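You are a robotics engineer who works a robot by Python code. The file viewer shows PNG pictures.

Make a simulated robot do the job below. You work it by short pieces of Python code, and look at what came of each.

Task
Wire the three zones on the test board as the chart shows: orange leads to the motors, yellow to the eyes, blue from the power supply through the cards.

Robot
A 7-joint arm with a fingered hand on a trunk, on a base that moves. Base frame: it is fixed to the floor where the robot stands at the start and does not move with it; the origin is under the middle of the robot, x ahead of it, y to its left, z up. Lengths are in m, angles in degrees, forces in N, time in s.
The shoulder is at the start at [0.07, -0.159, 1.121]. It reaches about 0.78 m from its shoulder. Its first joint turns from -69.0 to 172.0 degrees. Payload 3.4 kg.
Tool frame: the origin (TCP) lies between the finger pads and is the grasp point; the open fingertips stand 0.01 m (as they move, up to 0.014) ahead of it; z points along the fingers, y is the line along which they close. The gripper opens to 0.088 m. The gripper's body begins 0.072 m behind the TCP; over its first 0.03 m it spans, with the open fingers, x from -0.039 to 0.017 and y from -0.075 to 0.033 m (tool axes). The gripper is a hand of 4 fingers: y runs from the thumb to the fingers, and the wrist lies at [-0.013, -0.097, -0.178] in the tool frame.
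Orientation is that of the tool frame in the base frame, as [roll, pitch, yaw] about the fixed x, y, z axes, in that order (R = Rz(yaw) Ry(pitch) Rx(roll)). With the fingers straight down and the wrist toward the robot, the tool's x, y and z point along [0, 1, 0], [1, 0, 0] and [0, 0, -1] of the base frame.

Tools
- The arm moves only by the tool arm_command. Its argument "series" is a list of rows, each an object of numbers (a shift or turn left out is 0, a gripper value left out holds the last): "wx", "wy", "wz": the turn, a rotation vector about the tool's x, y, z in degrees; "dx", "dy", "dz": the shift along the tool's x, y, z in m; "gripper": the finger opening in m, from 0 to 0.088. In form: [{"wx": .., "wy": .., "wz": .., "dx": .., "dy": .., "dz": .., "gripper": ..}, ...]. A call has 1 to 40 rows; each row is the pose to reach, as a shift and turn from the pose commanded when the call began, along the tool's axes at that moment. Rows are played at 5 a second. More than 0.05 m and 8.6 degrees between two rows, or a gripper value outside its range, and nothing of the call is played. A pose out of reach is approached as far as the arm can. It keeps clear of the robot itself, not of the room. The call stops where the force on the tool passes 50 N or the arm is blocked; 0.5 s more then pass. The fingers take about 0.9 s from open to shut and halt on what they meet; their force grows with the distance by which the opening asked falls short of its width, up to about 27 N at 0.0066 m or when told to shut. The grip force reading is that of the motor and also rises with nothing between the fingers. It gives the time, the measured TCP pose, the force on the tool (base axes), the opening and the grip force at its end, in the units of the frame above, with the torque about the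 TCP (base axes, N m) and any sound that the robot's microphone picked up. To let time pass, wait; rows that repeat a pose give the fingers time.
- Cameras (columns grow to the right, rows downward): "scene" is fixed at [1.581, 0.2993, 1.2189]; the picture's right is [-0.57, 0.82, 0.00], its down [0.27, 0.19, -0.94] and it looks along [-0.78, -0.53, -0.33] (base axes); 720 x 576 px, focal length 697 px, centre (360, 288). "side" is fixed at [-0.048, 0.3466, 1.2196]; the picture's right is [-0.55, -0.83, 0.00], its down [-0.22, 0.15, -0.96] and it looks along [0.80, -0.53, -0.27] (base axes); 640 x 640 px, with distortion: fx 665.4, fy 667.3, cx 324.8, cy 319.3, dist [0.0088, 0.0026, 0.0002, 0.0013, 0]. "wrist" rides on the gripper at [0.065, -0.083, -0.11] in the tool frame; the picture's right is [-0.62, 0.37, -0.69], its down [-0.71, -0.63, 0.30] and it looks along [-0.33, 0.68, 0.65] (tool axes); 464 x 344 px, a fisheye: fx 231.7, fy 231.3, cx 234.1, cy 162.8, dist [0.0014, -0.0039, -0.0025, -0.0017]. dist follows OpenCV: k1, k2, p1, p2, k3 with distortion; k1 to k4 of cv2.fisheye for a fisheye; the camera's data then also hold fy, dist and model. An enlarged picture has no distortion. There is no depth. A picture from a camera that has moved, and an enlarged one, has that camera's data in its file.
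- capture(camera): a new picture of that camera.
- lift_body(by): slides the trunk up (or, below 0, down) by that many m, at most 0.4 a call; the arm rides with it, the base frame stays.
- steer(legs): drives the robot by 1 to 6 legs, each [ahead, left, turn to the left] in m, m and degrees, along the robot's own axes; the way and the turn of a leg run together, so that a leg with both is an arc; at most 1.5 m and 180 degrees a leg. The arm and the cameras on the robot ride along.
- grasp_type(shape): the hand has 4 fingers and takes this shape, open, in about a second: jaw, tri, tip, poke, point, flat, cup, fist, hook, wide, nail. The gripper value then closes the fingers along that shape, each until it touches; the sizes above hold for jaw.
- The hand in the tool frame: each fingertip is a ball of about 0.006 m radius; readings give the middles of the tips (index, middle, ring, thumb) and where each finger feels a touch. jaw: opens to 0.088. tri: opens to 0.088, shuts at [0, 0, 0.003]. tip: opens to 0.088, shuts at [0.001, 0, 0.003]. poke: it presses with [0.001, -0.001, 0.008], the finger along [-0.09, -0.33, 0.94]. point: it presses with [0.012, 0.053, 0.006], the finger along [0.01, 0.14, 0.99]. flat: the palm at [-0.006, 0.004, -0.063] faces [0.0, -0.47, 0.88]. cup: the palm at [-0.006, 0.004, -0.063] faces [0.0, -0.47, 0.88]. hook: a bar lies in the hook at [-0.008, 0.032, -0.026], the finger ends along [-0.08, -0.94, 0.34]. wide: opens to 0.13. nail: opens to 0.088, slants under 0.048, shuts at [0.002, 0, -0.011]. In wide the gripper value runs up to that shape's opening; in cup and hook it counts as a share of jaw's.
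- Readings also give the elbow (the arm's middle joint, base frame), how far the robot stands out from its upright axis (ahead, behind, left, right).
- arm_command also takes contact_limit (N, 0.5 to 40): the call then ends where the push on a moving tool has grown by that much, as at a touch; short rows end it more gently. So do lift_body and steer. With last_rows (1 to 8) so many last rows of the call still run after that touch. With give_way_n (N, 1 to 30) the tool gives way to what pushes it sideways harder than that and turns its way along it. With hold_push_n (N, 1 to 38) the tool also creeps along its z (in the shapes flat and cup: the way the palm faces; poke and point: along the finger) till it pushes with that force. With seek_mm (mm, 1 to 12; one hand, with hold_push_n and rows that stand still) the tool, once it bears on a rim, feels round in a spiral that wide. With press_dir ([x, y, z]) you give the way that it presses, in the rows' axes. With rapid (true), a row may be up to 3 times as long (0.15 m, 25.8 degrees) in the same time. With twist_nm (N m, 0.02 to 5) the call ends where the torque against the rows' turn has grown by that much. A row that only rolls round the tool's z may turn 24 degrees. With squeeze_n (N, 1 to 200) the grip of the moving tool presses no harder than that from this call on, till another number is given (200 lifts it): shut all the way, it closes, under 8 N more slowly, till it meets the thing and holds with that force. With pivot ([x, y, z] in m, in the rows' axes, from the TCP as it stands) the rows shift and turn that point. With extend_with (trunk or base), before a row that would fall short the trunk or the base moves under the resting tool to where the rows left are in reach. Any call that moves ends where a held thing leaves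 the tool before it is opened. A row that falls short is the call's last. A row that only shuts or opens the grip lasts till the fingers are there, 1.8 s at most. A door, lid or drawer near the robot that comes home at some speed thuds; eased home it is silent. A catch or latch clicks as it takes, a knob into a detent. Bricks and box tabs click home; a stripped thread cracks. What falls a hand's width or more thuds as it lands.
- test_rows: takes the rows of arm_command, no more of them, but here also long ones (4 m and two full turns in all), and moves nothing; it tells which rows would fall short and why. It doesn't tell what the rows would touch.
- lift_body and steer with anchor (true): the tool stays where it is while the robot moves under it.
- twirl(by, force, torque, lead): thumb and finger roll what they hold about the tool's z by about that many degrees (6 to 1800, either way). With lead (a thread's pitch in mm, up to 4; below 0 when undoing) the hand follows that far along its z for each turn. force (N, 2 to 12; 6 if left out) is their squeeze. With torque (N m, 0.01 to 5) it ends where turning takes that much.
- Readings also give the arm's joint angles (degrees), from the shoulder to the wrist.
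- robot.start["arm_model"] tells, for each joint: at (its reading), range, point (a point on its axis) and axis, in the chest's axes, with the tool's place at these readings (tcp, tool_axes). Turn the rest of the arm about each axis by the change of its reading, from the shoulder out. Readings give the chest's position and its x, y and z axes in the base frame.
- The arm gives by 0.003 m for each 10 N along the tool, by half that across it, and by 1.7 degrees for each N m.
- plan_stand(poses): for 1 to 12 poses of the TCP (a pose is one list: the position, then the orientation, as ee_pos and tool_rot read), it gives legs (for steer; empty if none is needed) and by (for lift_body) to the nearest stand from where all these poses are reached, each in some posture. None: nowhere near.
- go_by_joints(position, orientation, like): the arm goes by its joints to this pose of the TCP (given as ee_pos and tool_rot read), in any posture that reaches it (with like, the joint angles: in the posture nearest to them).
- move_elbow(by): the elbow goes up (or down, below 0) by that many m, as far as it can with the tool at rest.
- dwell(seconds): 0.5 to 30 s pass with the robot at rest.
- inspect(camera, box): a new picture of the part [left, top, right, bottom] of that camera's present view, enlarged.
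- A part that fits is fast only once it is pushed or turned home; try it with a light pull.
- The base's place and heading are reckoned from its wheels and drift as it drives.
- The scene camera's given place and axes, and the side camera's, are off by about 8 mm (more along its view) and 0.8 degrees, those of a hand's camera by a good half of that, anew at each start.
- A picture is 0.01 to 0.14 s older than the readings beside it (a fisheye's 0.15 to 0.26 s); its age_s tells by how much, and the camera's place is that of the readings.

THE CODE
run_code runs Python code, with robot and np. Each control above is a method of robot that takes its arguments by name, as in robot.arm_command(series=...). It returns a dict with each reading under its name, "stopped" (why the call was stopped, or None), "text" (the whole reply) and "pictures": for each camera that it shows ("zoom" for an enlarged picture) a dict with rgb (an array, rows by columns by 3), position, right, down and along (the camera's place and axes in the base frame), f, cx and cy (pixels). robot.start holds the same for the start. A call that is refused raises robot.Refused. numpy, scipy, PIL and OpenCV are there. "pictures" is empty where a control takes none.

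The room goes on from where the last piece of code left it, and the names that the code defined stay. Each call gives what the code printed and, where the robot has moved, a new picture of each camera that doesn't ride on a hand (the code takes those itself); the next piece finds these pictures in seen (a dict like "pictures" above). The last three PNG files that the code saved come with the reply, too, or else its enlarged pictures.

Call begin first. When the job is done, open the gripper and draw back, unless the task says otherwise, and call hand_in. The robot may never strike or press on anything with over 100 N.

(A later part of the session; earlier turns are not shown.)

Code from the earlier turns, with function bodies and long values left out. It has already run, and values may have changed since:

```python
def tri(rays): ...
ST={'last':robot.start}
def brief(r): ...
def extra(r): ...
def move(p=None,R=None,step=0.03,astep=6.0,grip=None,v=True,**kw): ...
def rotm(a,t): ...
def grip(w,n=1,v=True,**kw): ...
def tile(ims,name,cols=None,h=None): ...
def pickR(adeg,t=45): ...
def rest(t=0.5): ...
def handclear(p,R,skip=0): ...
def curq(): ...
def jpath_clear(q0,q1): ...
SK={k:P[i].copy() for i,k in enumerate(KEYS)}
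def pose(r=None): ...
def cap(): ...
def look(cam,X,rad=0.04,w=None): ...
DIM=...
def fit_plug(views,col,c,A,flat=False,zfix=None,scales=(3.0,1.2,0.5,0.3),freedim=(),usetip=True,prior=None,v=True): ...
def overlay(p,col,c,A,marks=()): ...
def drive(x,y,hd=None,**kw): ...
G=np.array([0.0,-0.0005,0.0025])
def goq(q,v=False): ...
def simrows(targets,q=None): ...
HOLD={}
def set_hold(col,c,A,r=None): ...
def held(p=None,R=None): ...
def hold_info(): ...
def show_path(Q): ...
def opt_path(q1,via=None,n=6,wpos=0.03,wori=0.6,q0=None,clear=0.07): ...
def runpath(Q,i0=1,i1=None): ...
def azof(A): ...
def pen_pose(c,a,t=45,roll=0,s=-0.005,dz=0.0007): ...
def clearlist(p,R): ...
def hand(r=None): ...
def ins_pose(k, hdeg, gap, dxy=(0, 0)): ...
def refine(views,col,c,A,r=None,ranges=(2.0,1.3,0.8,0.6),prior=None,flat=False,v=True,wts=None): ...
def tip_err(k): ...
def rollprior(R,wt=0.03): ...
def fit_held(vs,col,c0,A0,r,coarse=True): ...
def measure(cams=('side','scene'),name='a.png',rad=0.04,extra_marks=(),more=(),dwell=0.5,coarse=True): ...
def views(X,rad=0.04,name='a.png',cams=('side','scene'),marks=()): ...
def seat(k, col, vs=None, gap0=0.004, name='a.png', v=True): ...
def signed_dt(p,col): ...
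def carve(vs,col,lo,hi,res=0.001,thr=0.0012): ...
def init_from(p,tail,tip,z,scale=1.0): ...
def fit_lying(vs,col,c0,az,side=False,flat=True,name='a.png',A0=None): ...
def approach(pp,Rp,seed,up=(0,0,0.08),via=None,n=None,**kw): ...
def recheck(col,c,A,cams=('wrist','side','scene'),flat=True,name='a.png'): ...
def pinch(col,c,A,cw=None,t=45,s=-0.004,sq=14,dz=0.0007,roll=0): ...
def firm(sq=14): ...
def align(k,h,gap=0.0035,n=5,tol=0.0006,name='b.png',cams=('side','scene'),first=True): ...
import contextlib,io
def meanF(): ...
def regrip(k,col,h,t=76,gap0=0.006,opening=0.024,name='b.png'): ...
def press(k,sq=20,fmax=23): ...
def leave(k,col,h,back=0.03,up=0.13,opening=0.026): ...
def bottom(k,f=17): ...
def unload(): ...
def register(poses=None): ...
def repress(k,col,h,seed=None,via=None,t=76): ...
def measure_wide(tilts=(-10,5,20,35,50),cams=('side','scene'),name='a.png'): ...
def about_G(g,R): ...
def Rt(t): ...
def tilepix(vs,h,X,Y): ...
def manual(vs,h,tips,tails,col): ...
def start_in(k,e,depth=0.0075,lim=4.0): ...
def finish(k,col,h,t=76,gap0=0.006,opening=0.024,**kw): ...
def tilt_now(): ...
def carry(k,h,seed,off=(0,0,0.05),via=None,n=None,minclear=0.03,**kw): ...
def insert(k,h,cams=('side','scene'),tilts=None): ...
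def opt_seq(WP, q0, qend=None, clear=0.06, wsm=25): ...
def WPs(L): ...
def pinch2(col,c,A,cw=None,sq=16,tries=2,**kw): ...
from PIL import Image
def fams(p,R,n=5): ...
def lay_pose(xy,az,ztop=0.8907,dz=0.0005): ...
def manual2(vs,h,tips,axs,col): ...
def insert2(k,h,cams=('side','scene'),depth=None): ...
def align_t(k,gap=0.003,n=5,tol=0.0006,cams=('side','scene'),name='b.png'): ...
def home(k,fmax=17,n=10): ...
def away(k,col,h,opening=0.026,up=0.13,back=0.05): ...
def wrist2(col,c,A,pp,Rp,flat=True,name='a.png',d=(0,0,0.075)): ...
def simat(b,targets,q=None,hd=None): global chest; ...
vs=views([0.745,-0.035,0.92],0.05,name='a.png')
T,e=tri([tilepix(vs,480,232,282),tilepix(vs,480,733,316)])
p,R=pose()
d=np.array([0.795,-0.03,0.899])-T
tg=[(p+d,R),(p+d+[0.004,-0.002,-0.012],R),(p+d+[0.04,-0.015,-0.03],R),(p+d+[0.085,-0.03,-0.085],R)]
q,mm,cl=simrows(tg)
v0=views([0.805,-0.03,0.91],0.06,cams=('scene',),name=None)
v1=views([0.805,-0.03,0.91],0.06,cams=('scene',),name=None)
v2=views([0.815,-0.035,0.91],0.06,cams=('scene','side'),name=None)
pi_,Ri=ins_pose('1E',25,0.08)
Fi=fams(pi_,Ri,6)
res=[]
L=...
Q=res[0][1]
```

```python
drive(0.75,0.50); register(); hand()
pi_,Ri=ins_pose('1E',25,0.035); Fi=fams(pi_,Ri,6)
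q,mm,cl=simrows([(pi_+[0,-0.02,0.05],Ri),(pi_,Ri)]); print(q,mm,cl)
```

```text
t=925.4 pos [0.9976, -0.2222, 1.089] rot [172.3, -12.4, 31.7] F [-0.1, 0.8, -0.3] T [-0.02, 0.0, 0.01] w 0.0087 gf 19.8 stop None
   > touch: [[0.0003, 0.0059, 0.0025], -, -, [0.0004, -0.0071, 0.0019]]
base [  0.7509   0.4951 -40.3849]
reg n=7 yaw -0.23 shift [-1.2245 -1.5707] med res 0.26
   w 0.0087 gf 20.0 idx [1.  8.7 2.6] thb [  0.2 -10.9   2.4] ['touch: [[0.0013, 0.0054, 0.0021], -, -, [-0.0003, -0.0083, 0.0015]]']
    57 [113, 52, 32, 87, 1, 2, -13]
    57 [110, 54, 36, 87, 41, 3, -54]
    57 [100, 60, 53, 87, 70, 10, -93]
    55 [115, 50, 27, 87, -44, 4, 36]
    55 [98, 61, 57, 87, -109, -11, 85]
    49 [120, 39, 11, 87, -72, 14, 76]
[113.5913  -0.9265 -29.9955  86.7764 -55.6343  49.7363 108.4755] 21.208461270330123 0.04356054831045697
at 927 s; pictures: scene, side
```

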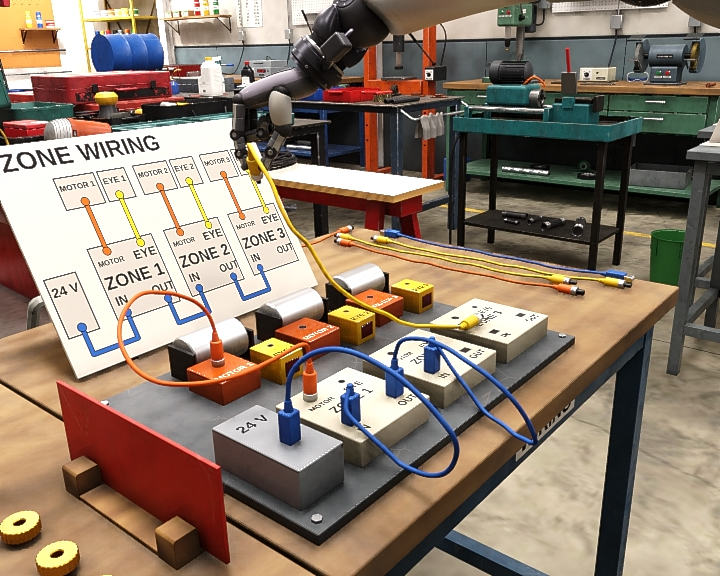

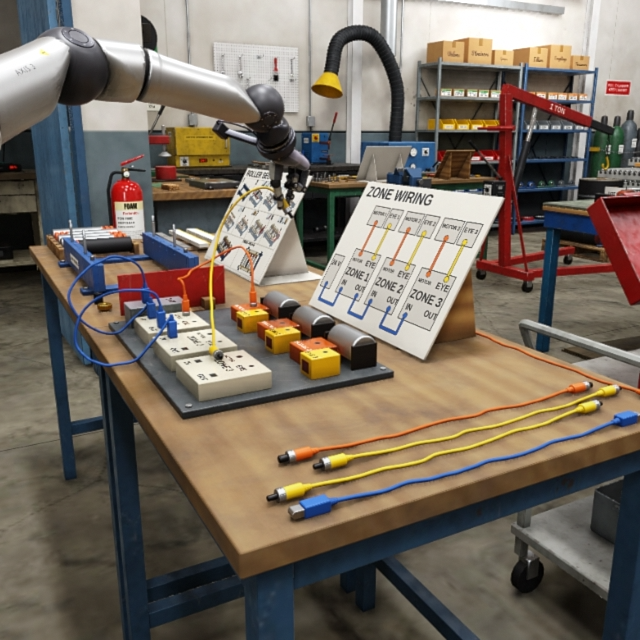

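```python
res=[]
L=[((1.02,-0.20,1.08),0.01,pickR(175,-8),8),((1.035,-0.17,1.05),0.01,pickR(140,-10),8),((1.05,-0.13,1.01),0.01,pickR(140,-25),8),((1.062,-0.105,0.985),0.006,pickR(165,-42),6),(pi_+[0,0,0.01],0.003,Ri,2)]
for qe in [None]+Fi[:1]+Fi[3:6]:
    Q,cost=opt_seq(WPs(L),curq(),qe,clear=0.04); res.append((cost,Q))
res.sort(key=lambda x:x[0]); Q=res[0][1]; show_path(Q)
```

```text
seq cost 12.3 clear 0.039 self 0.124
seq cost 12.3 clear 0.039 self 0.124
seq cost 12.3 clear 0.039 self 0.124
seq cost 13.7 clear 0.038 self 0.123
seq cost 12.3 clear 0.039 self 0.124
[113.   1. -57.  56. -93.  43. 146.] [ 1.012 -0.244  1.1  ] a [-0.41 -0.3  -0.86] y [ 0.37 -0.92  0.13] elbow [0.88 0.13 1.3 ]
[126.  -4. -37.  79. -93.  20. 138.] [ 1.019 -0.2    1.078] a [-0.4  -0.25 -0.88] y [ 0.19 -0.96  0.18] elbow [0.88 0.17 1.35]
[130.  -3. -18.  84. -64. -15. 128.] [ 1.033 -0.169  1.048] a [-0.37 -0.04 -0.93] y [-0.29 -0.94  0.15] elbow [0.88 0.18 1.36]
[129.  -3. -16.  87. -50. -12. 125.] [ 1.049 -0.131  1.01 ] a [-0.23  0.14 -0.96] y [-0.38 -0.92 -0.05] elbow [0.88 0.18 1.36]
[126.  -3. -21.  95. -43.  20. 114.] [ 1.062 -0.106  0.985] a [-0.05  0.11 -0.99] y [-0.06 -0.99 -0.11] elbow [0.89 0.17 1.34]
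[119.   5. -23.  88. -60.  43. 104.] [ 1.068 -0.089  0.965] a [-0. -0. -1.] y [ 0.42 -0.91 -0.01] elbow [0.87 0.13 1.31]
at 927 s; pictures: none, as the robot has not moved
```

```python
runpath(Q); hand(); move(pose()[0]+[0,0,-0.02],step=0.008,v=False)
def measure2(cams=('side','scene'),dts=(-20,-13,-6,0,6),name='a.png'):
    rest(); p,R=pose(); col=HOLD['col']; c0,A0=held(); w=cap() if 'wrist' in cams else None
    vs=[look(k,c0+A0[:,0]*0.004,0.042,w) for k in cams]; res=[]; r=ST['last']
    hard=rollprior(R,0.1) if col=='B' else None
    for dt in dts:
        M=rotm(np.array([0,1.,0]),np.radians(dt)); c=p+R@(G+M@(HOLD['c']-G)); A=R@M@HOLD['A']
        st=[(c,A)]
        try: st.append(fit_plug(vs,col,c,A,prior=hard,scales=(3,1.2,0.5),v=False))
        except Exception: pass
        for c_,A_ in st:
            c1,A1=refine(vs,col,c_,A_,r,prior=hard,ranges=(2.0,1.3,0.7),v=False)
            if abs((R.T@A1[:,0])[1])<0.2: res.append((ST['score'],c1,A1))
    print([int(x[0]) for x in res]); _,c,A=max(res,key=lambda x:x[0]); c,A=fit_held(vs,col,c,A,r,coarse=False)
    set_hold(col,c,A); hold_info(); hand(); ST['vs']=vs
    if name: tile([overlay(p_,col,c,A) for p_ in vs],name,h=440)
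    return c,A
measure2()
```

```text
Traceback (most recent call last):
  File "code149", line 1, in <module>
    runpath(Q); hand(); move(pose()[0]+[0,0,-0.02],step=0.008,v=False)
    ~~~~~~~^^^
  File "code27", line 28, in runpath
    r=goq(q)
  File "code22", line 26, in goq
    return upd(robot.go_by_joints(position=[float(x) for x in w2o(p)],orientation=[float(x) for x in rpy(Rz(W['yaw']).T@R)],like=[float(x) for x in q]),v)
               ~~~~~~~~~~~~~~~~~~^^^^^^^^^^^^^^^^^^^^^^^^^^^^^^^^^^^^^^^^^^^^^^^^^^^^^^^^^^^^^^^^^^^^^^^^^^^^^^^^^^^^^^^^^^^^^^^^^^^^^^^^^^^^^^^^^^^^^^
Refused: it found no way there; nothing moved
at 930 s; pictures: scene, side
```

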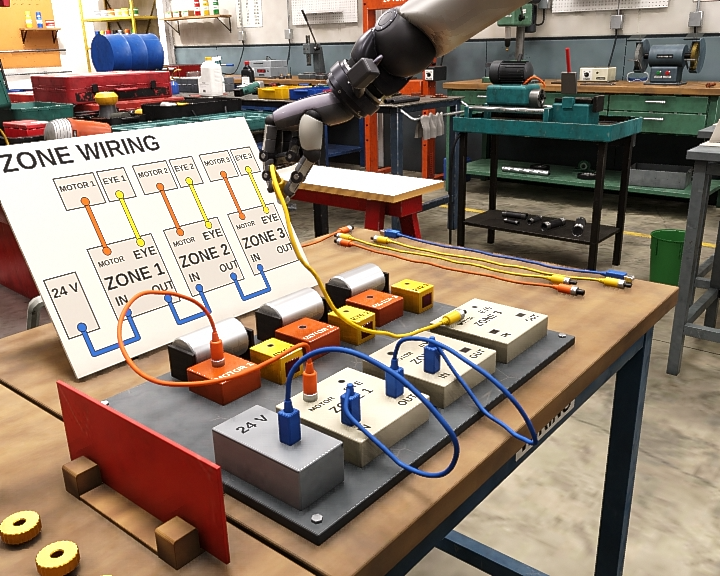

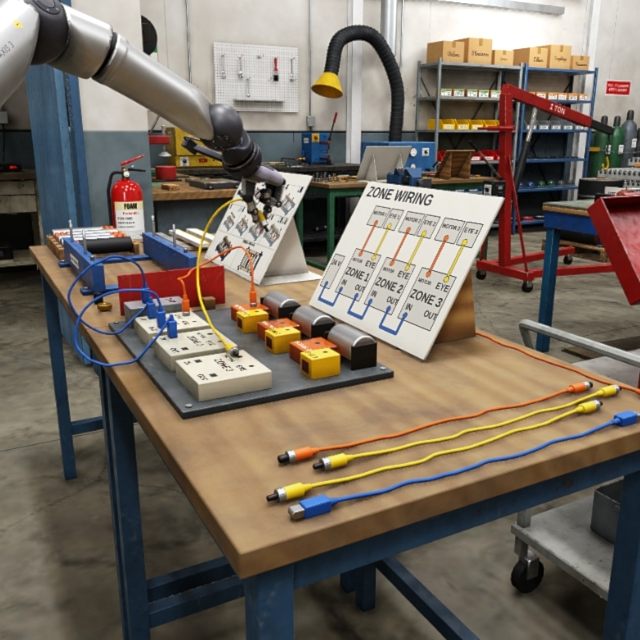

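```python
def measure2(cams=('side','scene'),dts=(-20,-13,-6,0,6),name='a.png'):
    rest(); p,R=pose(); col=HOLD['col']; c0,A0=held(); w=cap() if 'wrist' in cams else None
    vs=[look(k,c0+A0[:,0]*0.004,0.042,w) for k in cams]; res=[]; r=ST['last']
    hard=rollprior(R,0.1) if col=='B' else None
    for dt in dts:
        M=rotm(np.array([0,1.,0]),np.radians(dt)); c=p+R@(G+M@(HOLD['c']-G)); A=R@M@HOLD['A']
        st=[(c,A)]
        try: st.append(fit_plug(vs,col,c,A,prior=hard,scales=(3,1.2,0.5),v=False))
        except Exception: pass
        for c_,A_ in st:
            c1,A1=refine(vs,col,c_,A_,r,prior=hard,ranges=(2.0,1.3,0.7),v=False)
            if abs((R.T@A1[:,0])[1])<0.25: res.append((ST['score'],c1,A1))
    print([int(x[0]) for x in res]); _,c,A=max(res,key=lambda x:x[0]); c,A=fit_held(vs,col,c,A,r,coarse=False)
    set_hold(col,c,A); hold_info(); hand(); ST['vs']=vs
    if name: tile([overlay(p_,col,c,A) for p_ in vs],name,h=440)
    return c,A
measure2(cams=('side','scene','wrist')); print(curq(),pose()[0])
```

```text
[122, 188, 117, 185, 205, 182, 205, 183, 198, 189]
refine c [ 1.0201 -0.2016  1.0726] a [-0.5151 -0.2272 -0.8265] az -156.2 baz -79.5 ['143/147', '75/86', '12/12']
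in hand c [-0.9  0.3  5.6] tilt 40.6 skew -1.2 b [-0.017  1.     0.014]
   w 0.0087 gf 20.3 idx [1.  8.7 2.6] thb [  0.2 -10.9   2.4] ['touch: [[0.0007, 0.0059, 0.0035], -, -, [0.0001, -0.0078, 0.0022]]']
[124.9  -5.4 -40.3  78.2 -91.4  22.4 139.9] [ 1.0192 -0.2005  1.0781]
at 931 s; pictures: scene, side, a.png
```

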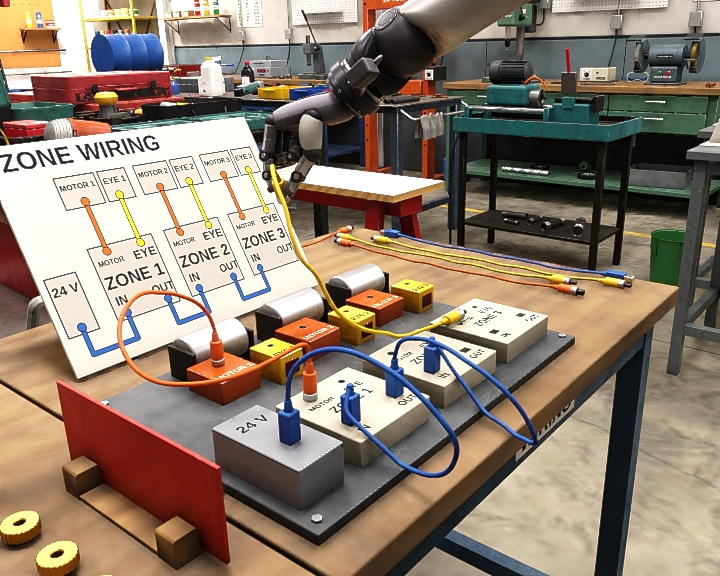

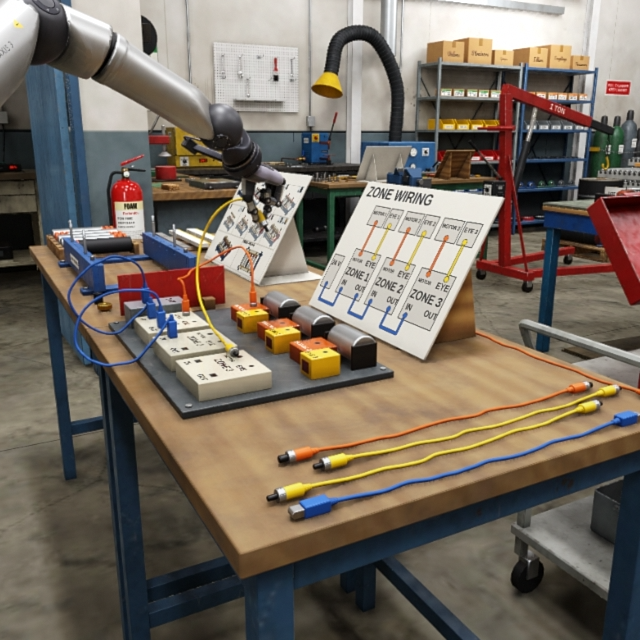

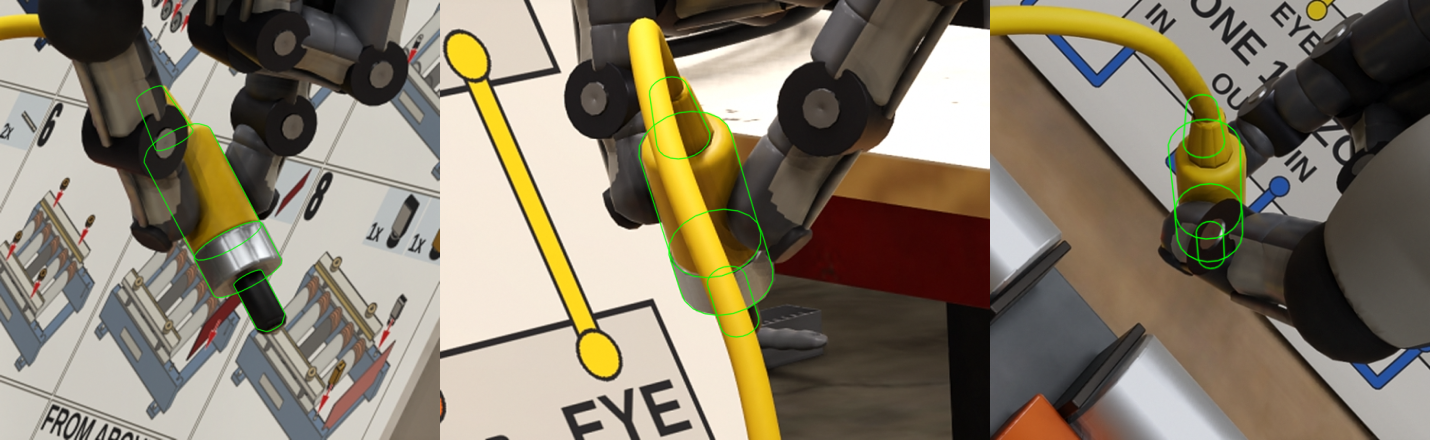

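```python
p,R=pose(); F=fams(p,R,6)
pi_,Ri=ins_pose('1E',25,0.035)
tg=[(np.array([1.035,-0.18,1.06]),pickR(150,-8)),(np.array([1.045,-0.15,1.03]),pickR(130,-15)),(np.array([1.055,-0.12,1.0]),pickR(140,-35)),(np.array([1.062,-0.10,0.98]),pickR(170,-48)),(pi_,Ri)]
for q in [curq()]+F:
    out=[]; qq=q
    for t_ in tg:
        qq,mm,cl=simrows([t_],qq); out.append((int(mm),round(float(cl),3)))
    print(q.round(0),out,qq.round(0))
```

```text
59 [110, 58, 64, 78, 64, 49, -104]
    48 [112, 58, 61, 78, -115, -48, 77]
    35 [135, 15, -14, 78, -9, -6, 31]
    34 [135, 36, 11, 78, -90, -23, 86]
    33 [134, 11, -18, 78, 31, -6, -4]
    19 [126, -3, -37, 78, -94, 20, 140]
[125.  -5. -40.  78. -91.  22. 140.] [(-1, 0.16), (-1, 0.148), (-1, 0.129), (-1, 0.124), (-1, 0.044)] [  58.  -21. -107.   86.   -1.   83.  158.]
[ 110.   58.   64.   78.   64.   49. -104.] [(32, 0.156), (25, 0.118), (28, 0.083), (41, 0.063), (43, 0.044)] [ 98.  62.  52.  86.  11.   1. -32.]
[ 112.   58.   61.   78. -115.  -48.   77.] [(33, 0.156), (26, 0.118), (13, 0.083), (6, 0.063), (0, 0.044)] [  98.   62.   53.   87. -164.   -1.  143.]
[135.  15. -14.  78.  -9.  -6.  31.] [(13, 0.156), (5, 0.118), (-1, 0.103), (0, 0.063), (16, 0.044)] [115.   8. -22.  86. -56.  52. 101.]
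[135.  36.  11.  78. -90. -23.  86.] [(35, 0.156), (35, 0.118), (0, 0.083), (-1, 0.062), (-1, 0.044)] [  98.   62.   53.   87. -164.   -1.  143.]
[134.  11. -18.  78.  31.  -6.  -4.] [(6, 0.156), (0, 0.118), (-1, 0.094), (1, 0.063), (30, 0.044)] [119.  30.  -1.  86. -69.  32.  86.]
[126.  -3. -37.  78. -94.  20. 140.] [(-1, 0.16), (-1, 0.148), (-1, 0.129), (-1, 0.124), (-1, 0.044)] [  58.  -21. -107.   86.   -1.   83.  158.]
at 931 s; pictures: none, as the robot has not moved
```

```python
def runpath(Q,i0=1,i1=None):
    L=Q[i0:i1]; r=None
    for i,q in enumerate(L):
        try: r=goq(q)
        except robot.Refused as e:
            print('refused waypoint',i0+i,q.round(0))
            if i<len(L)-1 and jpath_clear(curq(),L[i+1])>0.035: continue
            raise
        if r['stopped']: brief(r); extra(r); raise RuntimeError('stopped')
        if np.abs(np.array(r['joint angles'])-q).max()>15: print('  off plan',np.array(r['joint angles']).round(0),q.round(0))
    brief(r); print('  q',r['joint angles']); return r
Q,cl,so=opt_path(F[0],None,5,wpos=0.015,wori=0.25); show_path(Q)
runpath(Q); hand()
q,mm,cl=simrows(tg); print(q,mm,cl)
if mm>10:
    for t_ in tg[:3]: move(*t_,step=0.015,v=False)
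print(curq())
```

```text
path cost 23.8 clear 0.150 self 0.128
[125.  -5. -40.  78. -91.  22. 140.] [ 1.019 -0.2    1.08 ] a [-0.52 -0.23 -0.83] y [ 0.19 -0.97  0.17] elbow [0.89 0.18 1.34]
[132.   4. -26.  84. -57.  13.  91.] [ 1.019 -0.201  1.078] a [-0.45 -0.32 -0.83] y [ 0.2  -0.94  0.28] elbow [0.85 0.16 1.37]
[136.  17. -14.  85. -21.   9.  40.] [ 1.019 -0.2    1.078] a [-0.41 -0.34 -0.85] y [ 0.22 -0.93  0.29] elbow [0.8  0.13 1.37]
[138.  34.   1.  88.  13.  17. -12.] [ 1.02  -0.201  1.076] a [-0.34 -0.39 -0.86] y [ 0.2  -0.91  0.36] elbow [0.73 0.09 1.36]
[130.  51.  28.  88.  42.  35. -62.] [ 1.022 -0.202  1.076] a [-0.41 -0.35 -0.84] y [ 0.11 -0.93  0.36] elbow [0.69 0.07 1.3 ]
[ 110.   58.   64.   78.   64.   49. -104.] [ 1.019 -0.2    1.078] a [-0.52 -0.23 -0.83] y [ 0.19 -0.97  0.17] elbow [0.68 0.05 1.25]
t=938.4 pos [1.0218, -0.1951, 1.0772] rot [169.8, -15.8, 14.6] F [-0.4, 0.0, 0.3] T [-0.03, -0.02, 0.04] w 0.0087 gf 20.3 stop None
  q [112.9, 57.2, 60.3, 78.4, 64.7, 47.8, -103.1]
   w 0.0087 gf 20.3 idx [1.  8.7 2.6] thb [  0.2 -10.9   2.4] ['touch: [[0.0012, 0.0057, 0.0035], -, -, [0.0004, -0.0072, 0.002]]']
[ 97.699   61.6817  52.378   86.471    5.5234   1.3951 -26.7215] 26.700741037812207 0.04377200540446103
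[105.5  41.1  56.2  87.1  53.2  77.2 -22.3]
at 944 s; pictures: scene, side
```

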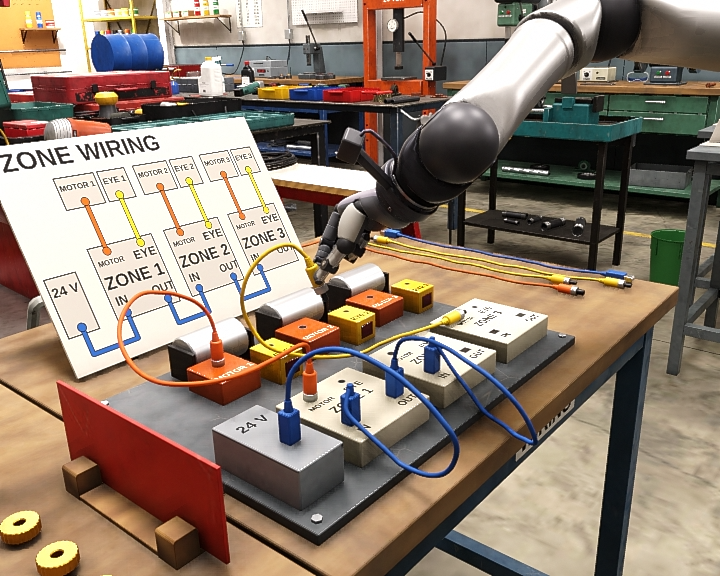

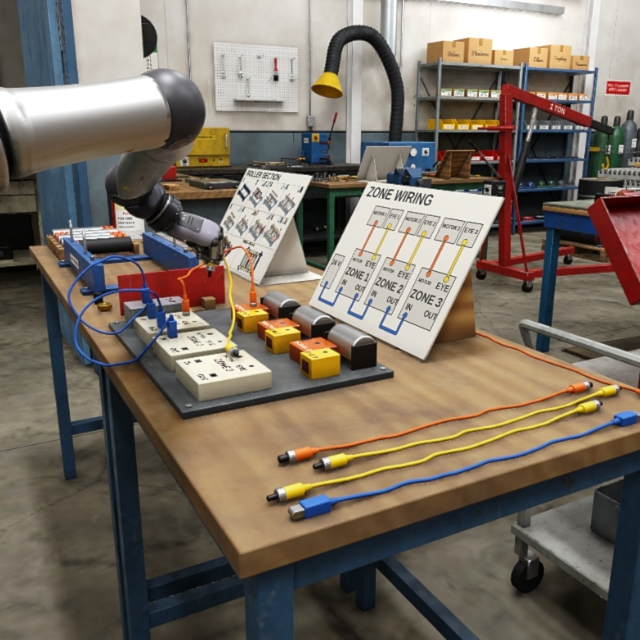

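```python
print([(h,int(handclear(*ins_pose('1E',h,-0.0105),2)[0]*1000)) for h in range(0,40,5)])
pi_,Ri=ins_pose('1E',15,0.025)
move(*tg[3],step=0.012,v=False); move(pi_,Ri,step=0.012,v=False); print(curq())
measure2(dts=(-12,-6,0,6))
```

```text
[(0, 9), (5, 13), (10, 18), (15, 19), (20, 19), (25, 19), (30, 19), (35, 19)]
[ 97.   61.7  52.6  92.3   3.2  15.9 -19.5]
[122, 181, 186, 185, 180, 185, 182, 185]
refine c [ 1.071  -0.0872  0.9419] a [-0.1119 -0.0375 -0.993 ] az -161.5 baz -75.2 ['100/101', '96/101']
in hand c [-0.2 -0.9  7.7] tilt 33.5 skew -0.8 b [-0.012  1.     0.008]
   w 0.0066 gf 9.0 idx [1.3 8.3 3.4] thb [  0.4 -10.3   2.5] ['touch: [[0.0017, 0.0037, 0.0025], -, -, [0.0009, -0.0087, 0.0031]]']
at 948 s; pictures: scene, side, a.png
```

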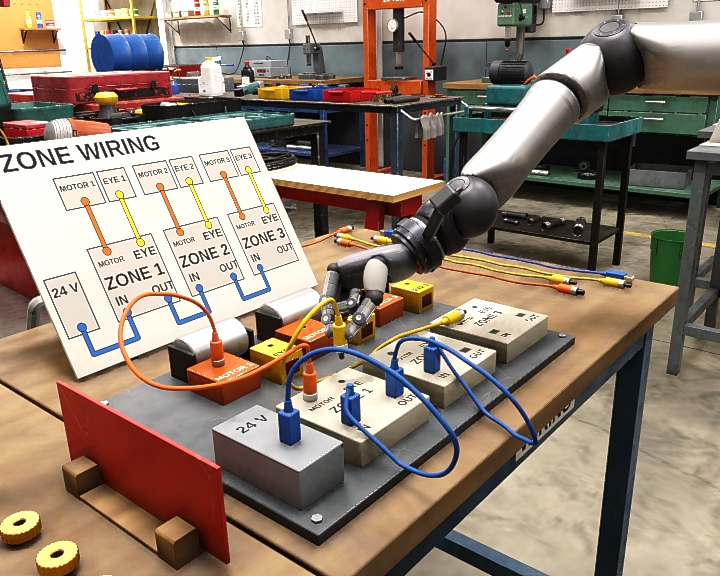

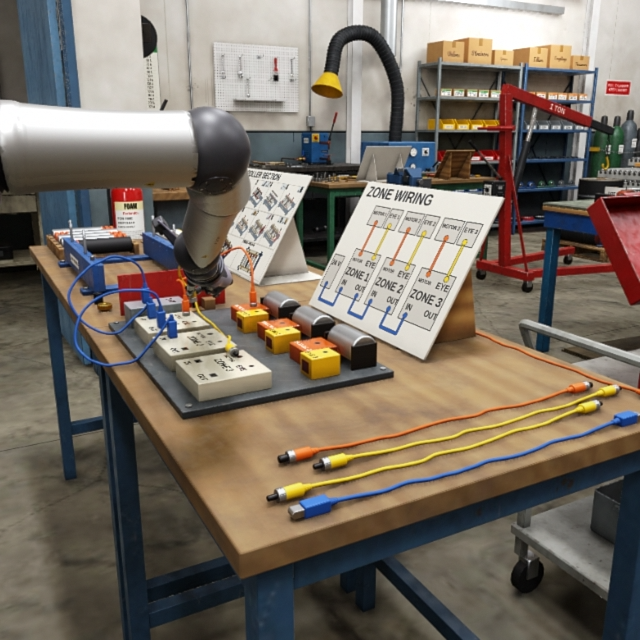

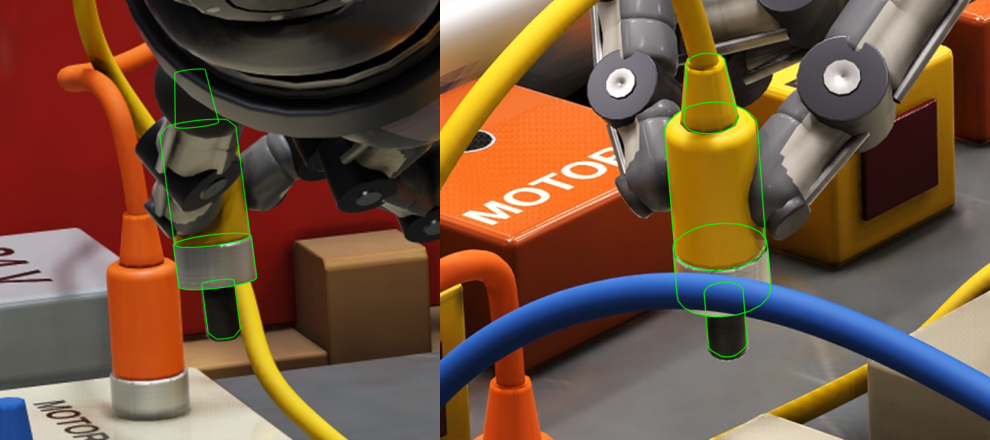

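```python
def insert3(k,h,cams=('side','scene'),depth=None):
    col=HOLD['col']
    if not 26<tilt_now()<62: print('TILT'); return None
    pi_,Ri=ins_pose(k,h,-0.0105); print('hand clearance at depth',handclear(pi_,Ri,2))
    for g in (0.012,0.005):
        pi_,Ri=ins_pose(k,h,g); move(pi_,Ri,step=0.008,astep=3,v=False)
        with contextlib.redirect_stdout(io.StringIO()) as f_: measure(cams=cams,extra_marks=[SK[k]],name='b.png',coarse=False)
        print(f_.getvalue().split('\n')[0][-24:],end=' '); tip_err(k)
        if np.hypot(*held()[1][:2,0])<np.radians(2.5): break
    if np.hypot(*held()[1][:2,0])>np.radians(4): print('LEAN'); return None
    e=align_t(k,cams=cams,tol=0.0005 if col=='Y' else 0.0006)
    if e is None: print('NOT ALIGNED'); return None
    d=start_in(k,e,depth=depth or (0.0075 if col=='B' else 0.006))
    c,A,gap=seat(k,col,gap0=DIM[col]['tl']-d+0.001)
    return gap
gap=insert3('1E',18)
```

```text
hand clearance at depth (np.float64(0.014079450796467663), 11)
1.9 ['71/74', '140/149'] tip-socket mm [ 0.2  0.  12.5] lean deg [2.1 1.4] 
.9 ['95/100', '108/114'] tip-socket mm [-0.8 -0.5  7.5] lean deg [-0.2 -0.4] 
1.9 ['90/94', '133/139'] tip-socket mm [ 0.6 -0.1  5.1] lean deg [-0.2 -0.3] 
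1.8 ['92/98', '128/133'] tip-socket mm [-0.9  0.3  4.2] lean deg [-0.6 -0.6] 
1.8 ['92/96', '108/114'] tip-socket mm [1.1 0.4 3.4] lean deg [-0.4  0. ] 
1.8 ['85/95', '134/137'] tip-socket mm [-0.1 -0.9  3.5] lean deg [-0.6  0.2] 
NOT ALIGNED
at 955 s; pictures: scene, side, b.png
```

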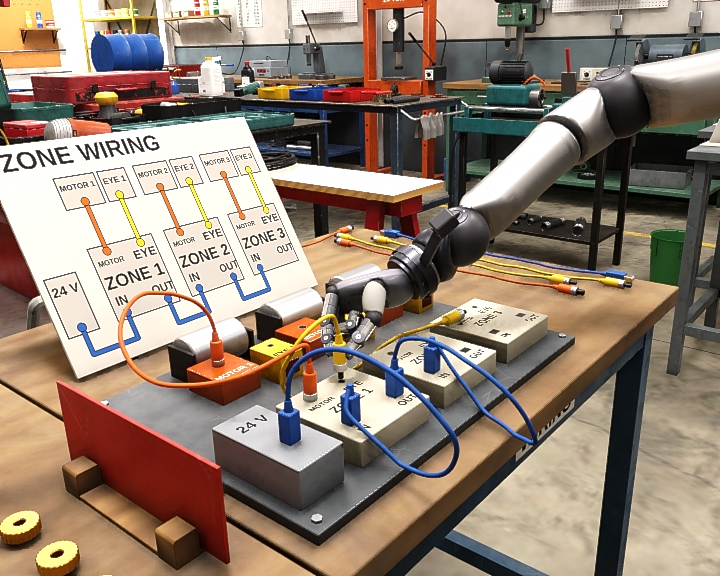

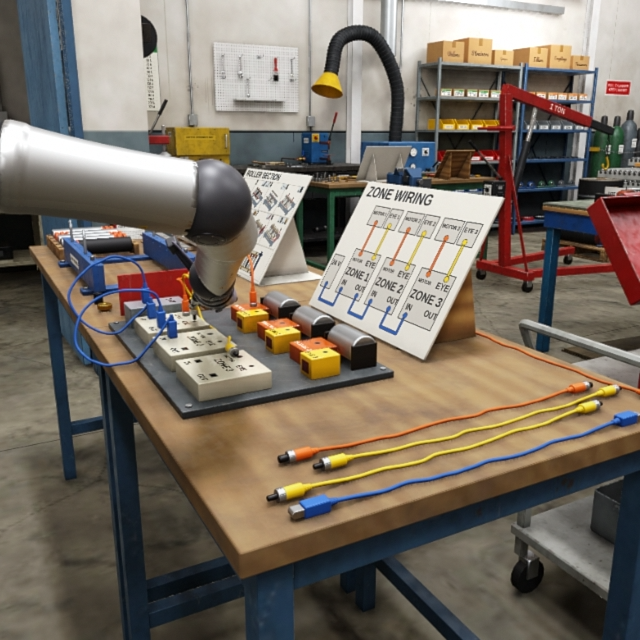

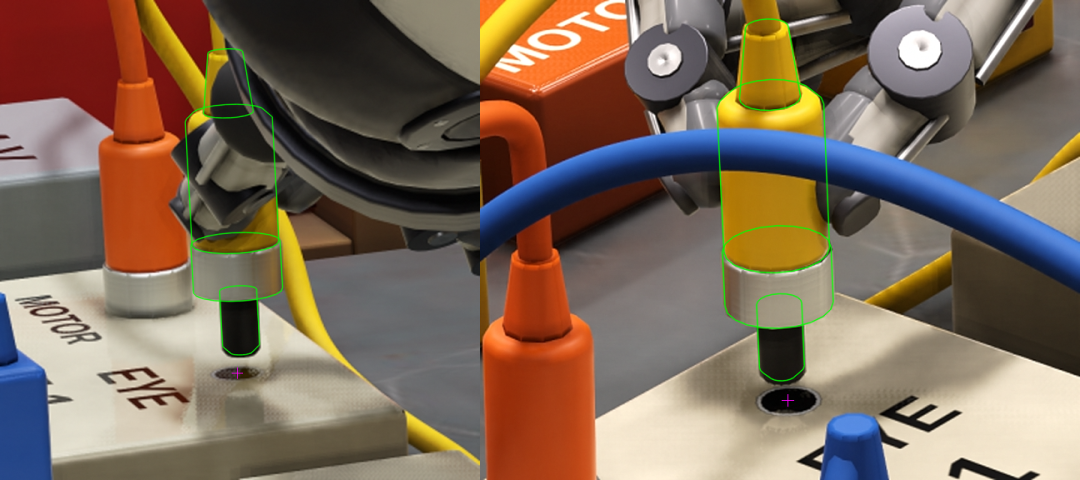

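```python
def align_t(k,gap=0.003,n=7,tol=0.0007,cams=('side','scene'),name='b.png'):
    d=DIM[HOLD['col']]
    for i in range(n):
        p0,R0=pose(); c,A=held(); t=c+A[:,0]*(d['L']+d['tl']); e=SK[k]+[0,0,gap]-t
        g=0.9 if np.hypot(e[0],e[1])>0.002 else 0.55
        move(p0+e*[g,g,0.5],R0,v=False)
        with contextlib.redirect_stdout(io.StringIO()) as f_:
            measure(cams=cams,extra_marks=[SK[k]],name=name,coarse=False)
        print(f_.getvalue().split('\n')[0][-24:],end=' '); e=tip_err(k)
        if np.hypot(e[0],e[1])<max(tol,0.0007) and e[2]>0.0005: hold_info(); hand(); return e
    return None
e=align_t('1E')
if e is not None:
    d=start_in('1E',e,depth=0.006); seat('1E','Y',gap0=0.0105-d+0.001)
```

```text
.8 ['98/103', '105/119'] tip-socket mm [0.7 0.1 3.4] lean deg [-1.1  0.6] 
-71.8 ['32/37', '20/24'] tip-socket mm [ 0.5 -2.1  2.1] lean deg [-3.7 -3.2] 
-71.5 ['33/38', '31/38'] tip-socket mm [-0.5 -2.   1.1] lean deg [-0.7 -5.2] 
-71.9 ['26/27', '29/35'] tip-socket mm [-1.4  4.   1.4] lean deg [-7.4 -2.6] 
-72.4 ['46/54', '20/23'] tip-socket mm [-2.7 -0.8  1.6] lean deg [-10.5   0.1] 
-72.6 ['47/51', '21/23'] tip-socket mm [-2.7 -0.8  1.5] lean deg [-11.    0.5] 
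-72.5 ['47/51', '22/28'] tip-socket mm [-2.6 -0.8  1.6] lean deg [-10.9   0.3]
at 972 s; pictures: scene, side, b.png
```

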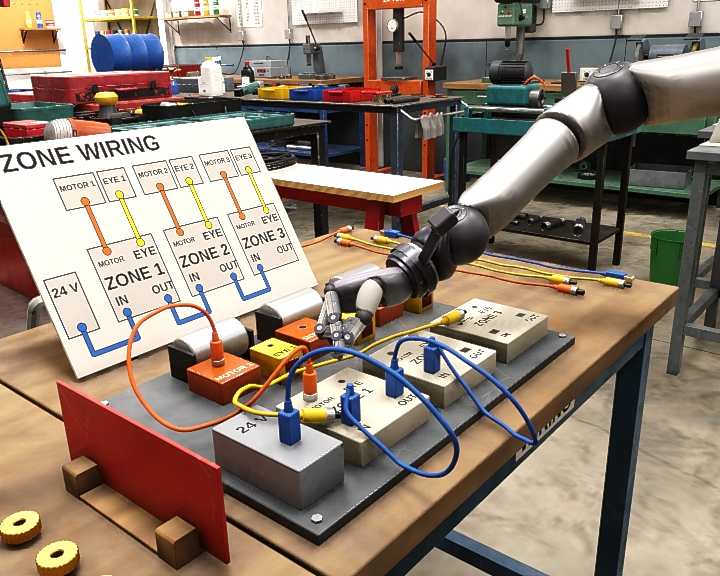

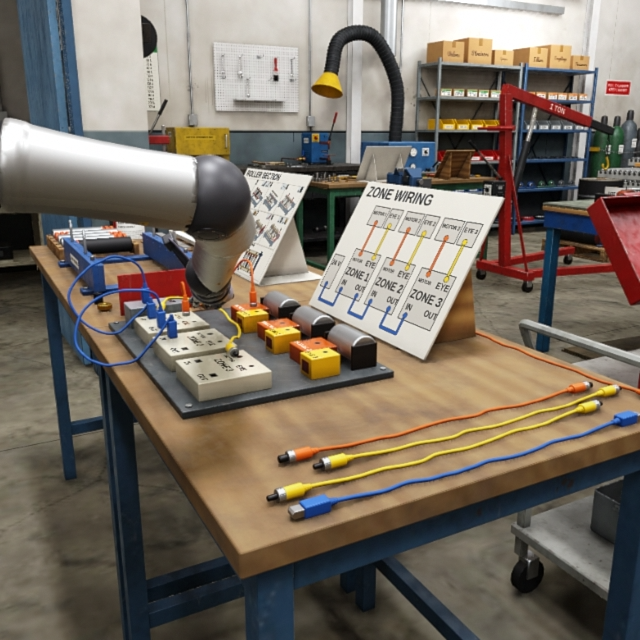

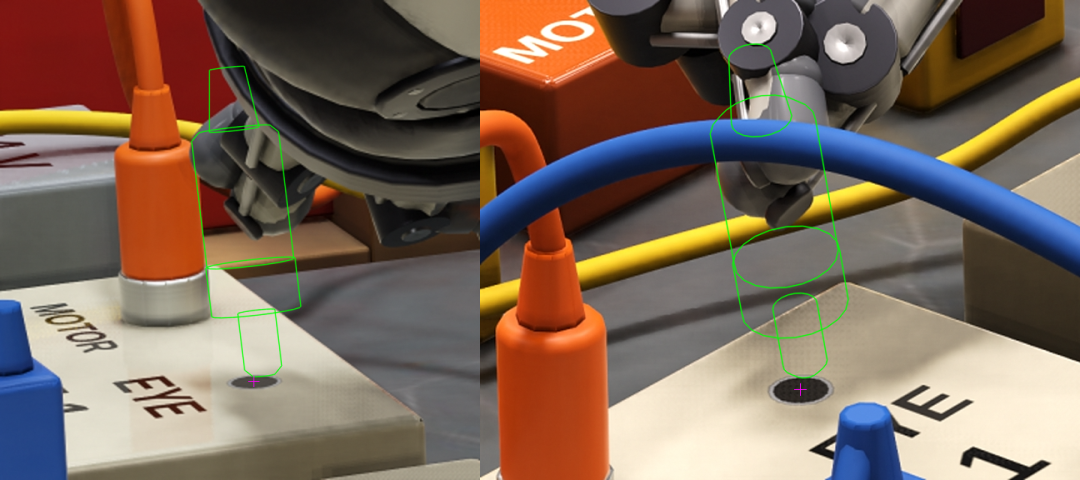

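```python
HOLD.clear(); hand(); grip(0.024,n=2,v=False)
p,R=pose(); move(p+[-0.02,-0.005,0.02],step=0.01,v=False); move(p+[-0.06,-0.01,0.16],step=0.02,v=False); rest()
vs=views([1.15,-0.09,0.91],0.11,name='a.png')
w=cap(); Image.fromarray(np.asarray(look('wrist',[1.14,-0.1,0.9],0.16,w)['rgb']).astype(np.uint8)).save('b.png'); print(curq())
```

```text
w 0.0000 gf 20.6 idx [ 3.7 -4.   1.2] thb [-5.8  1.5  1.7] []
[150.2  64.8   9.2 102.   10.8   0.2 -15. ]
at 978 s; pictures: scene, side, a.png, b.png
```

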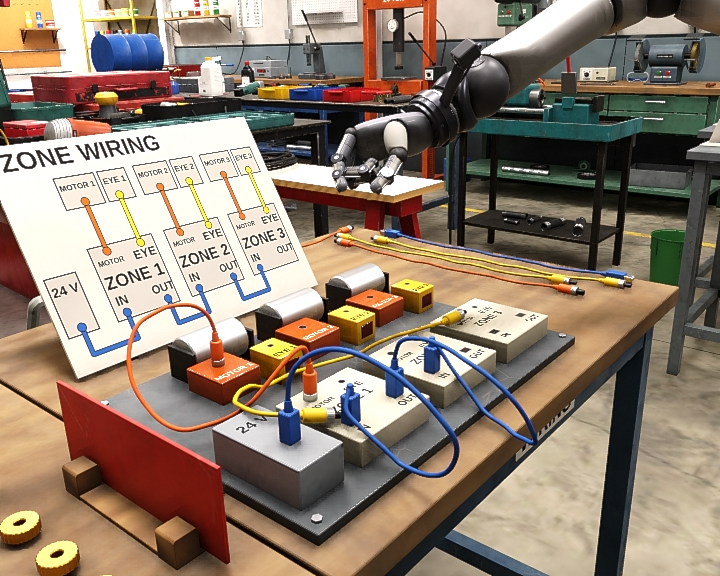

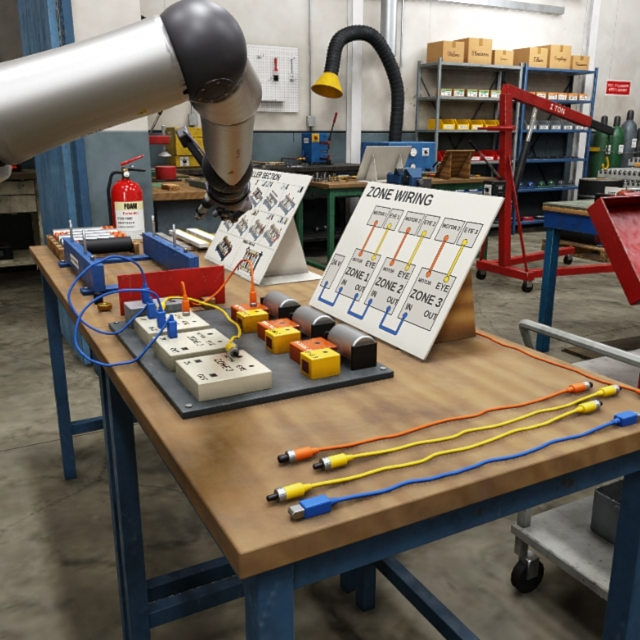

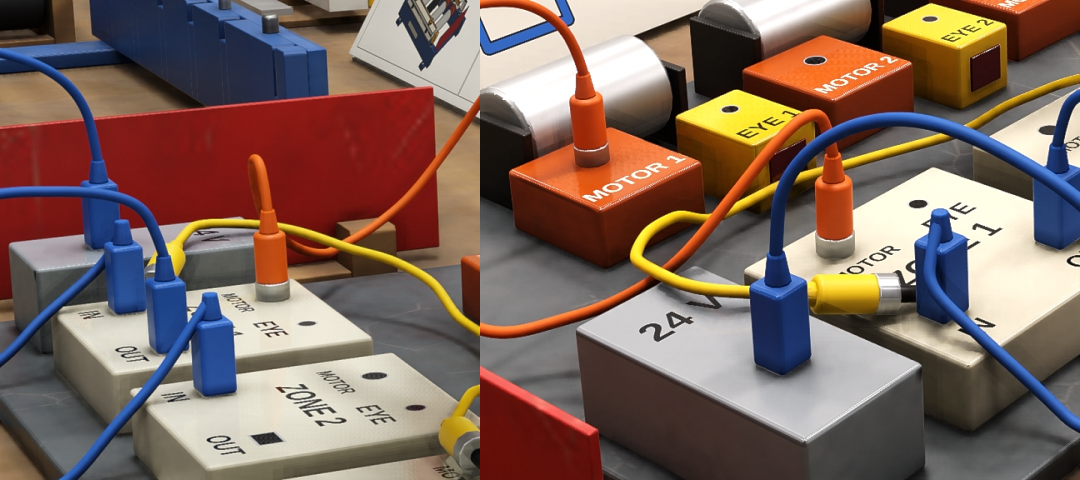

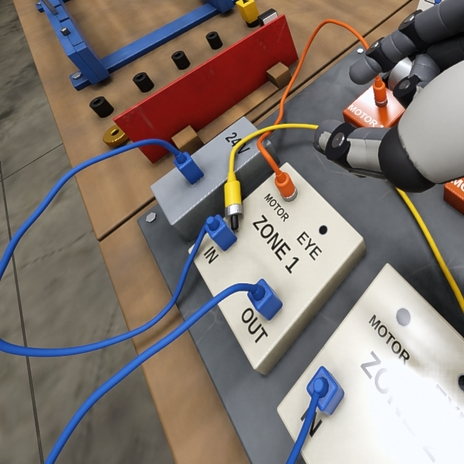

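```python
X0=np.array([1.16,-0.10,0.915]); vs=views(X0,0.075,cams=('side','scene','wrist'),name=None)
P,sc=carve(vs,'Y',[1.09,-0.17,0.885],[1.21,-0.03,0.95],res=0.0012,thr=0.0008)
print(len(P))
def chain(P,sc,start,step=0.012,n=20,dirn=None):
    pts=[]; cur=np.array(start,float); d=dirn
    for i in range(n):
        k=np.linalg.norm(P-cur,axis=1)<0.006
        if k.sum()<3: break
        m=np.average(P[k],0,weights=sc[k]); 
        if pts: d=m-pts[-1]; d/=np.linalg.norm(d)
        pts.append(m); cur=m+d*step
    return np.array(pts)
# coarse listing
for y in np.arange(-0.05,-0.165,-0.01):
    k=np.abs(P[:,1]-y)<0.0015
    if k.sum(): print('%.3f'%y,k.sum(),P[k].mean(0).round(4),np.ptp(P[k],axis=0).round(3))
tile([overlay(p,None,None,None,P[::max(1,len(P)//40)]) for p in vs],'a.png',h=440)
```

```text
728
-0.050 26 [ 1.1533 -0.0503  0.9054] [0.011 0.002 0.005]
-0.060 60 [ 1.1549 -0.0604  0.9047] [0.014 0.001 0.01 ]
-0.080 21 [ 1.1857 -0.0799  0.9096] [0.005 0.002 0.002]
-0.090 14 [ 1.1893 -0.0902  0.9095] [0.004 0.001 0.001]
-0.100 12 [ 1.189  -0.0998  0.9082] [0.004 0.001 0.001]
-0.110 13 [ 1.1866 -0.1098  0.9068] [0.004 0.002 0.001]
-0.130 7 [ 1.1786 -0.1297  0.9018] [0.002 0.001 0.002]
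-0.140 14 [ 1.1716 -0.1401  0.8978] [0.005 0.002 0.002]
-0.150 18 [ 1.1593 -0.1503  0.895 ] [0.01  0.001 0.005]
at 978 s; pictures: a.png
```

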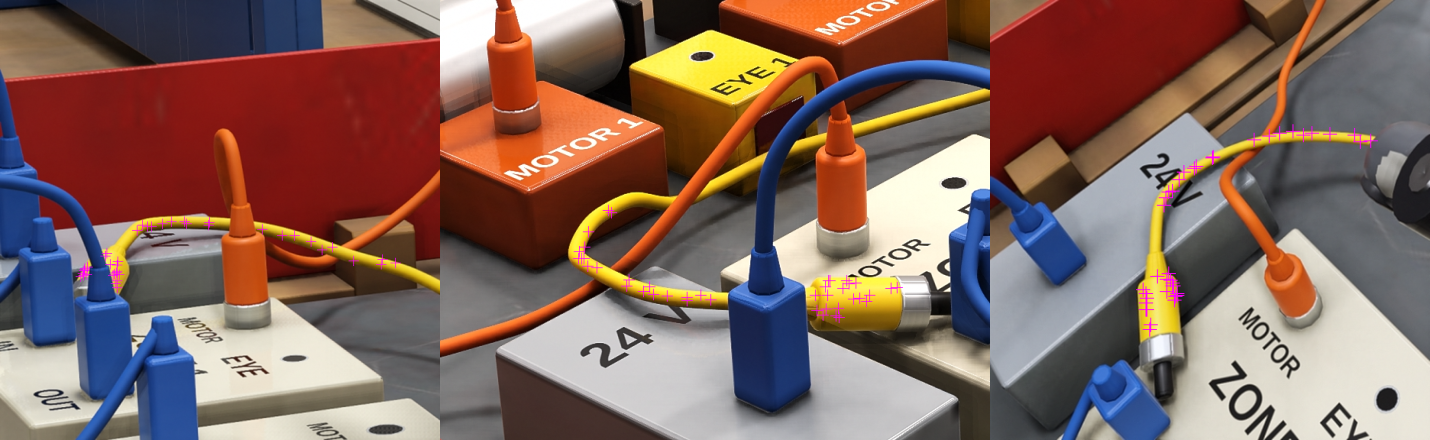

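```python
vs=views([0.865,-0.06,0.898],0.045,cams=('side','scene'),name='b.png')
c,A=fit_lying(vs,'Y',np.array([0.868,-0.062,0.898]),140,flat=False)
for t in (40,44,48): print(t,clearlist(*pen_pose(c,A[:,0],t,s=-0.004,dz=0)))
```

```text
refine c [ 0.8688 -0.0617  0.898 ] a [-0.7856  0.6186  0.0072] az 141.8 baz -128.2 ['41/61', '90/119']
40 [ 1.  1. 12. 30. 56. 14. 22. 34. 34. 47. 32. 45. 69. 55. 43. 64. 27. 47.]
44 [ 1.  1. 11. 29. 52. 14. 20. 30. 33. 47. 31. 44. 67. 52. 39. 59. 22. 45.]
48 [ 1.  1. 10. 27. 48. 13. 18. 27. 32. 46. 30. 43. 66. 48. 36. 54. 13. 44.]
at 978 s; pictures: b.png, a.png
```

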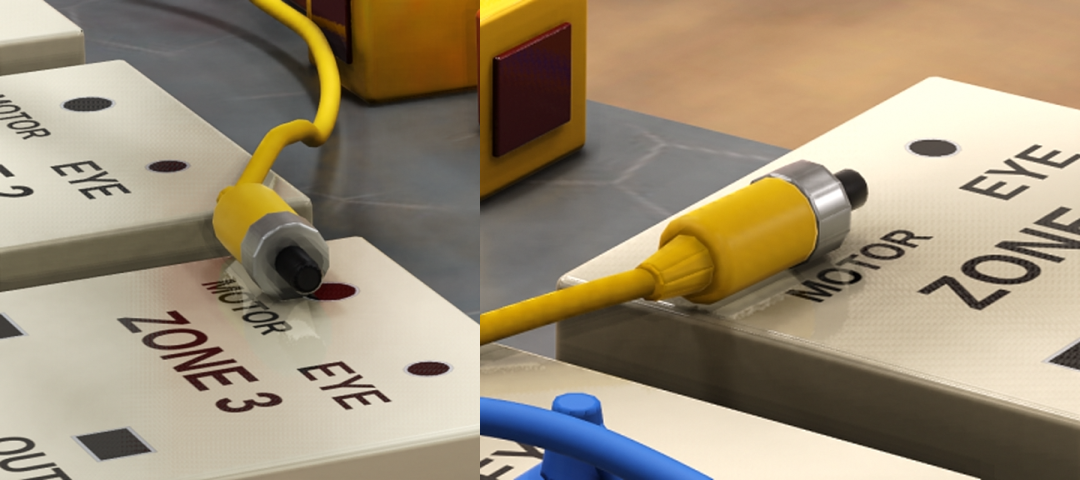

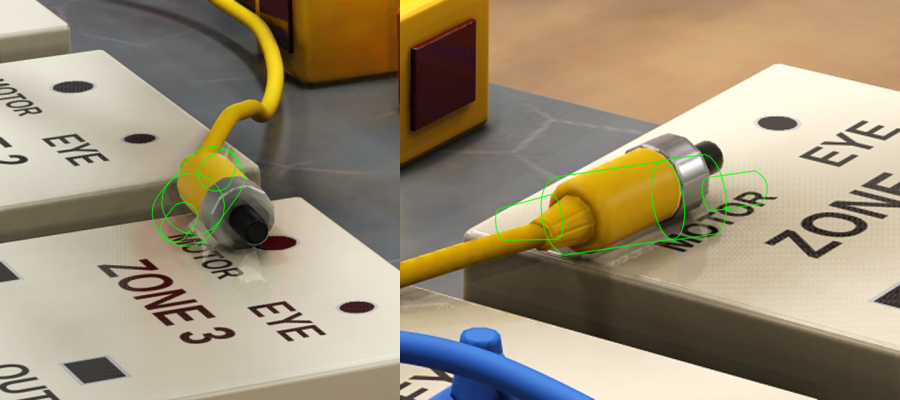

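```python
c0,A0=manual(vs,480,[(306,274),(858,186)],[(228,196),(650,282)],'Y')
c,A=fit_lying(vs,'Y',c0,azof(A0),flat=False,A0=A0)
for t in (40,44,48): print(t,clearlist(*pen_pose(c,A[:,0],t,s=-0.004,dz=0)))
pp,Rp=pen_pose(c,A[:,0],45,s=-0.004,dz=0); print('pick'); F1=fams(pp,Rp)
HOLD.update(col='Y',c=Rp.T@(c-pp),A=Rp.T@A)
for h in (-15,-30): print('ins',h,handclear(*ins_pose('E1',h,-0.0105),2)); F2=fams(*ins_pose('E1',h,0))
HOLD.clear()
```

```text
manual c [ 0.8644 -0.0647  0.8982] a [-0.9873  0.1591  0.0017] az 170.8 len 0.0511 miss [0.0005 0.0003]
refine c [ 0.864  -0.0652  0.8977] a [-0.9859  0.1674  0.005 ] az 170.4 baz -99.6 ['126/140', '115/145']
40 [ 1.  1. 12. 29. 51. 11. 23. 33. 34. 47. 32. 45. 69. 55. 39. 63. -1. 20.]
44 [ 1.  1. 11. 26. 47. 10. 20. 30. 33. 46. 31. 44. 67. 52. 31. 55. -4. 13.]
48 [ 1.  1.  9. 24. 43. 10. 18. 27. 31. 46. 30. 43. 64. 47. 23. 47. -3.  4.]
pick
    38 [111, 16, 10, 82, 100, 73, -89]
    38 [111, 16, 9, 82, -79, -73, 91]
    10 [107, -13, -23, 82, -38, -49, 75]
ins -15 (np.float64(0.018753277807404052), 2)
    70 [86, 52, 65, 72, 29, 35, -32]
    64 [103, 42, 32, 72, 28, 28, -7]
    49 [109, 27, 7, 72, 19, 21, 27]
    11 [77, 54, 81, 72, -153, -38, 140]
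ins -30 (np.float64(0.022326649704088604), 5)
    65 [95, 43, 49, 72, 35, 48, -14]
    54 [106, 31, 23, 72, 44, 39, 1]
    34 [109, 11, -6, 72, 51, 24, 27]
    12 [100, -11, -39, 72, 14, 9, 98]
at 978 s; pictures: a.png
```

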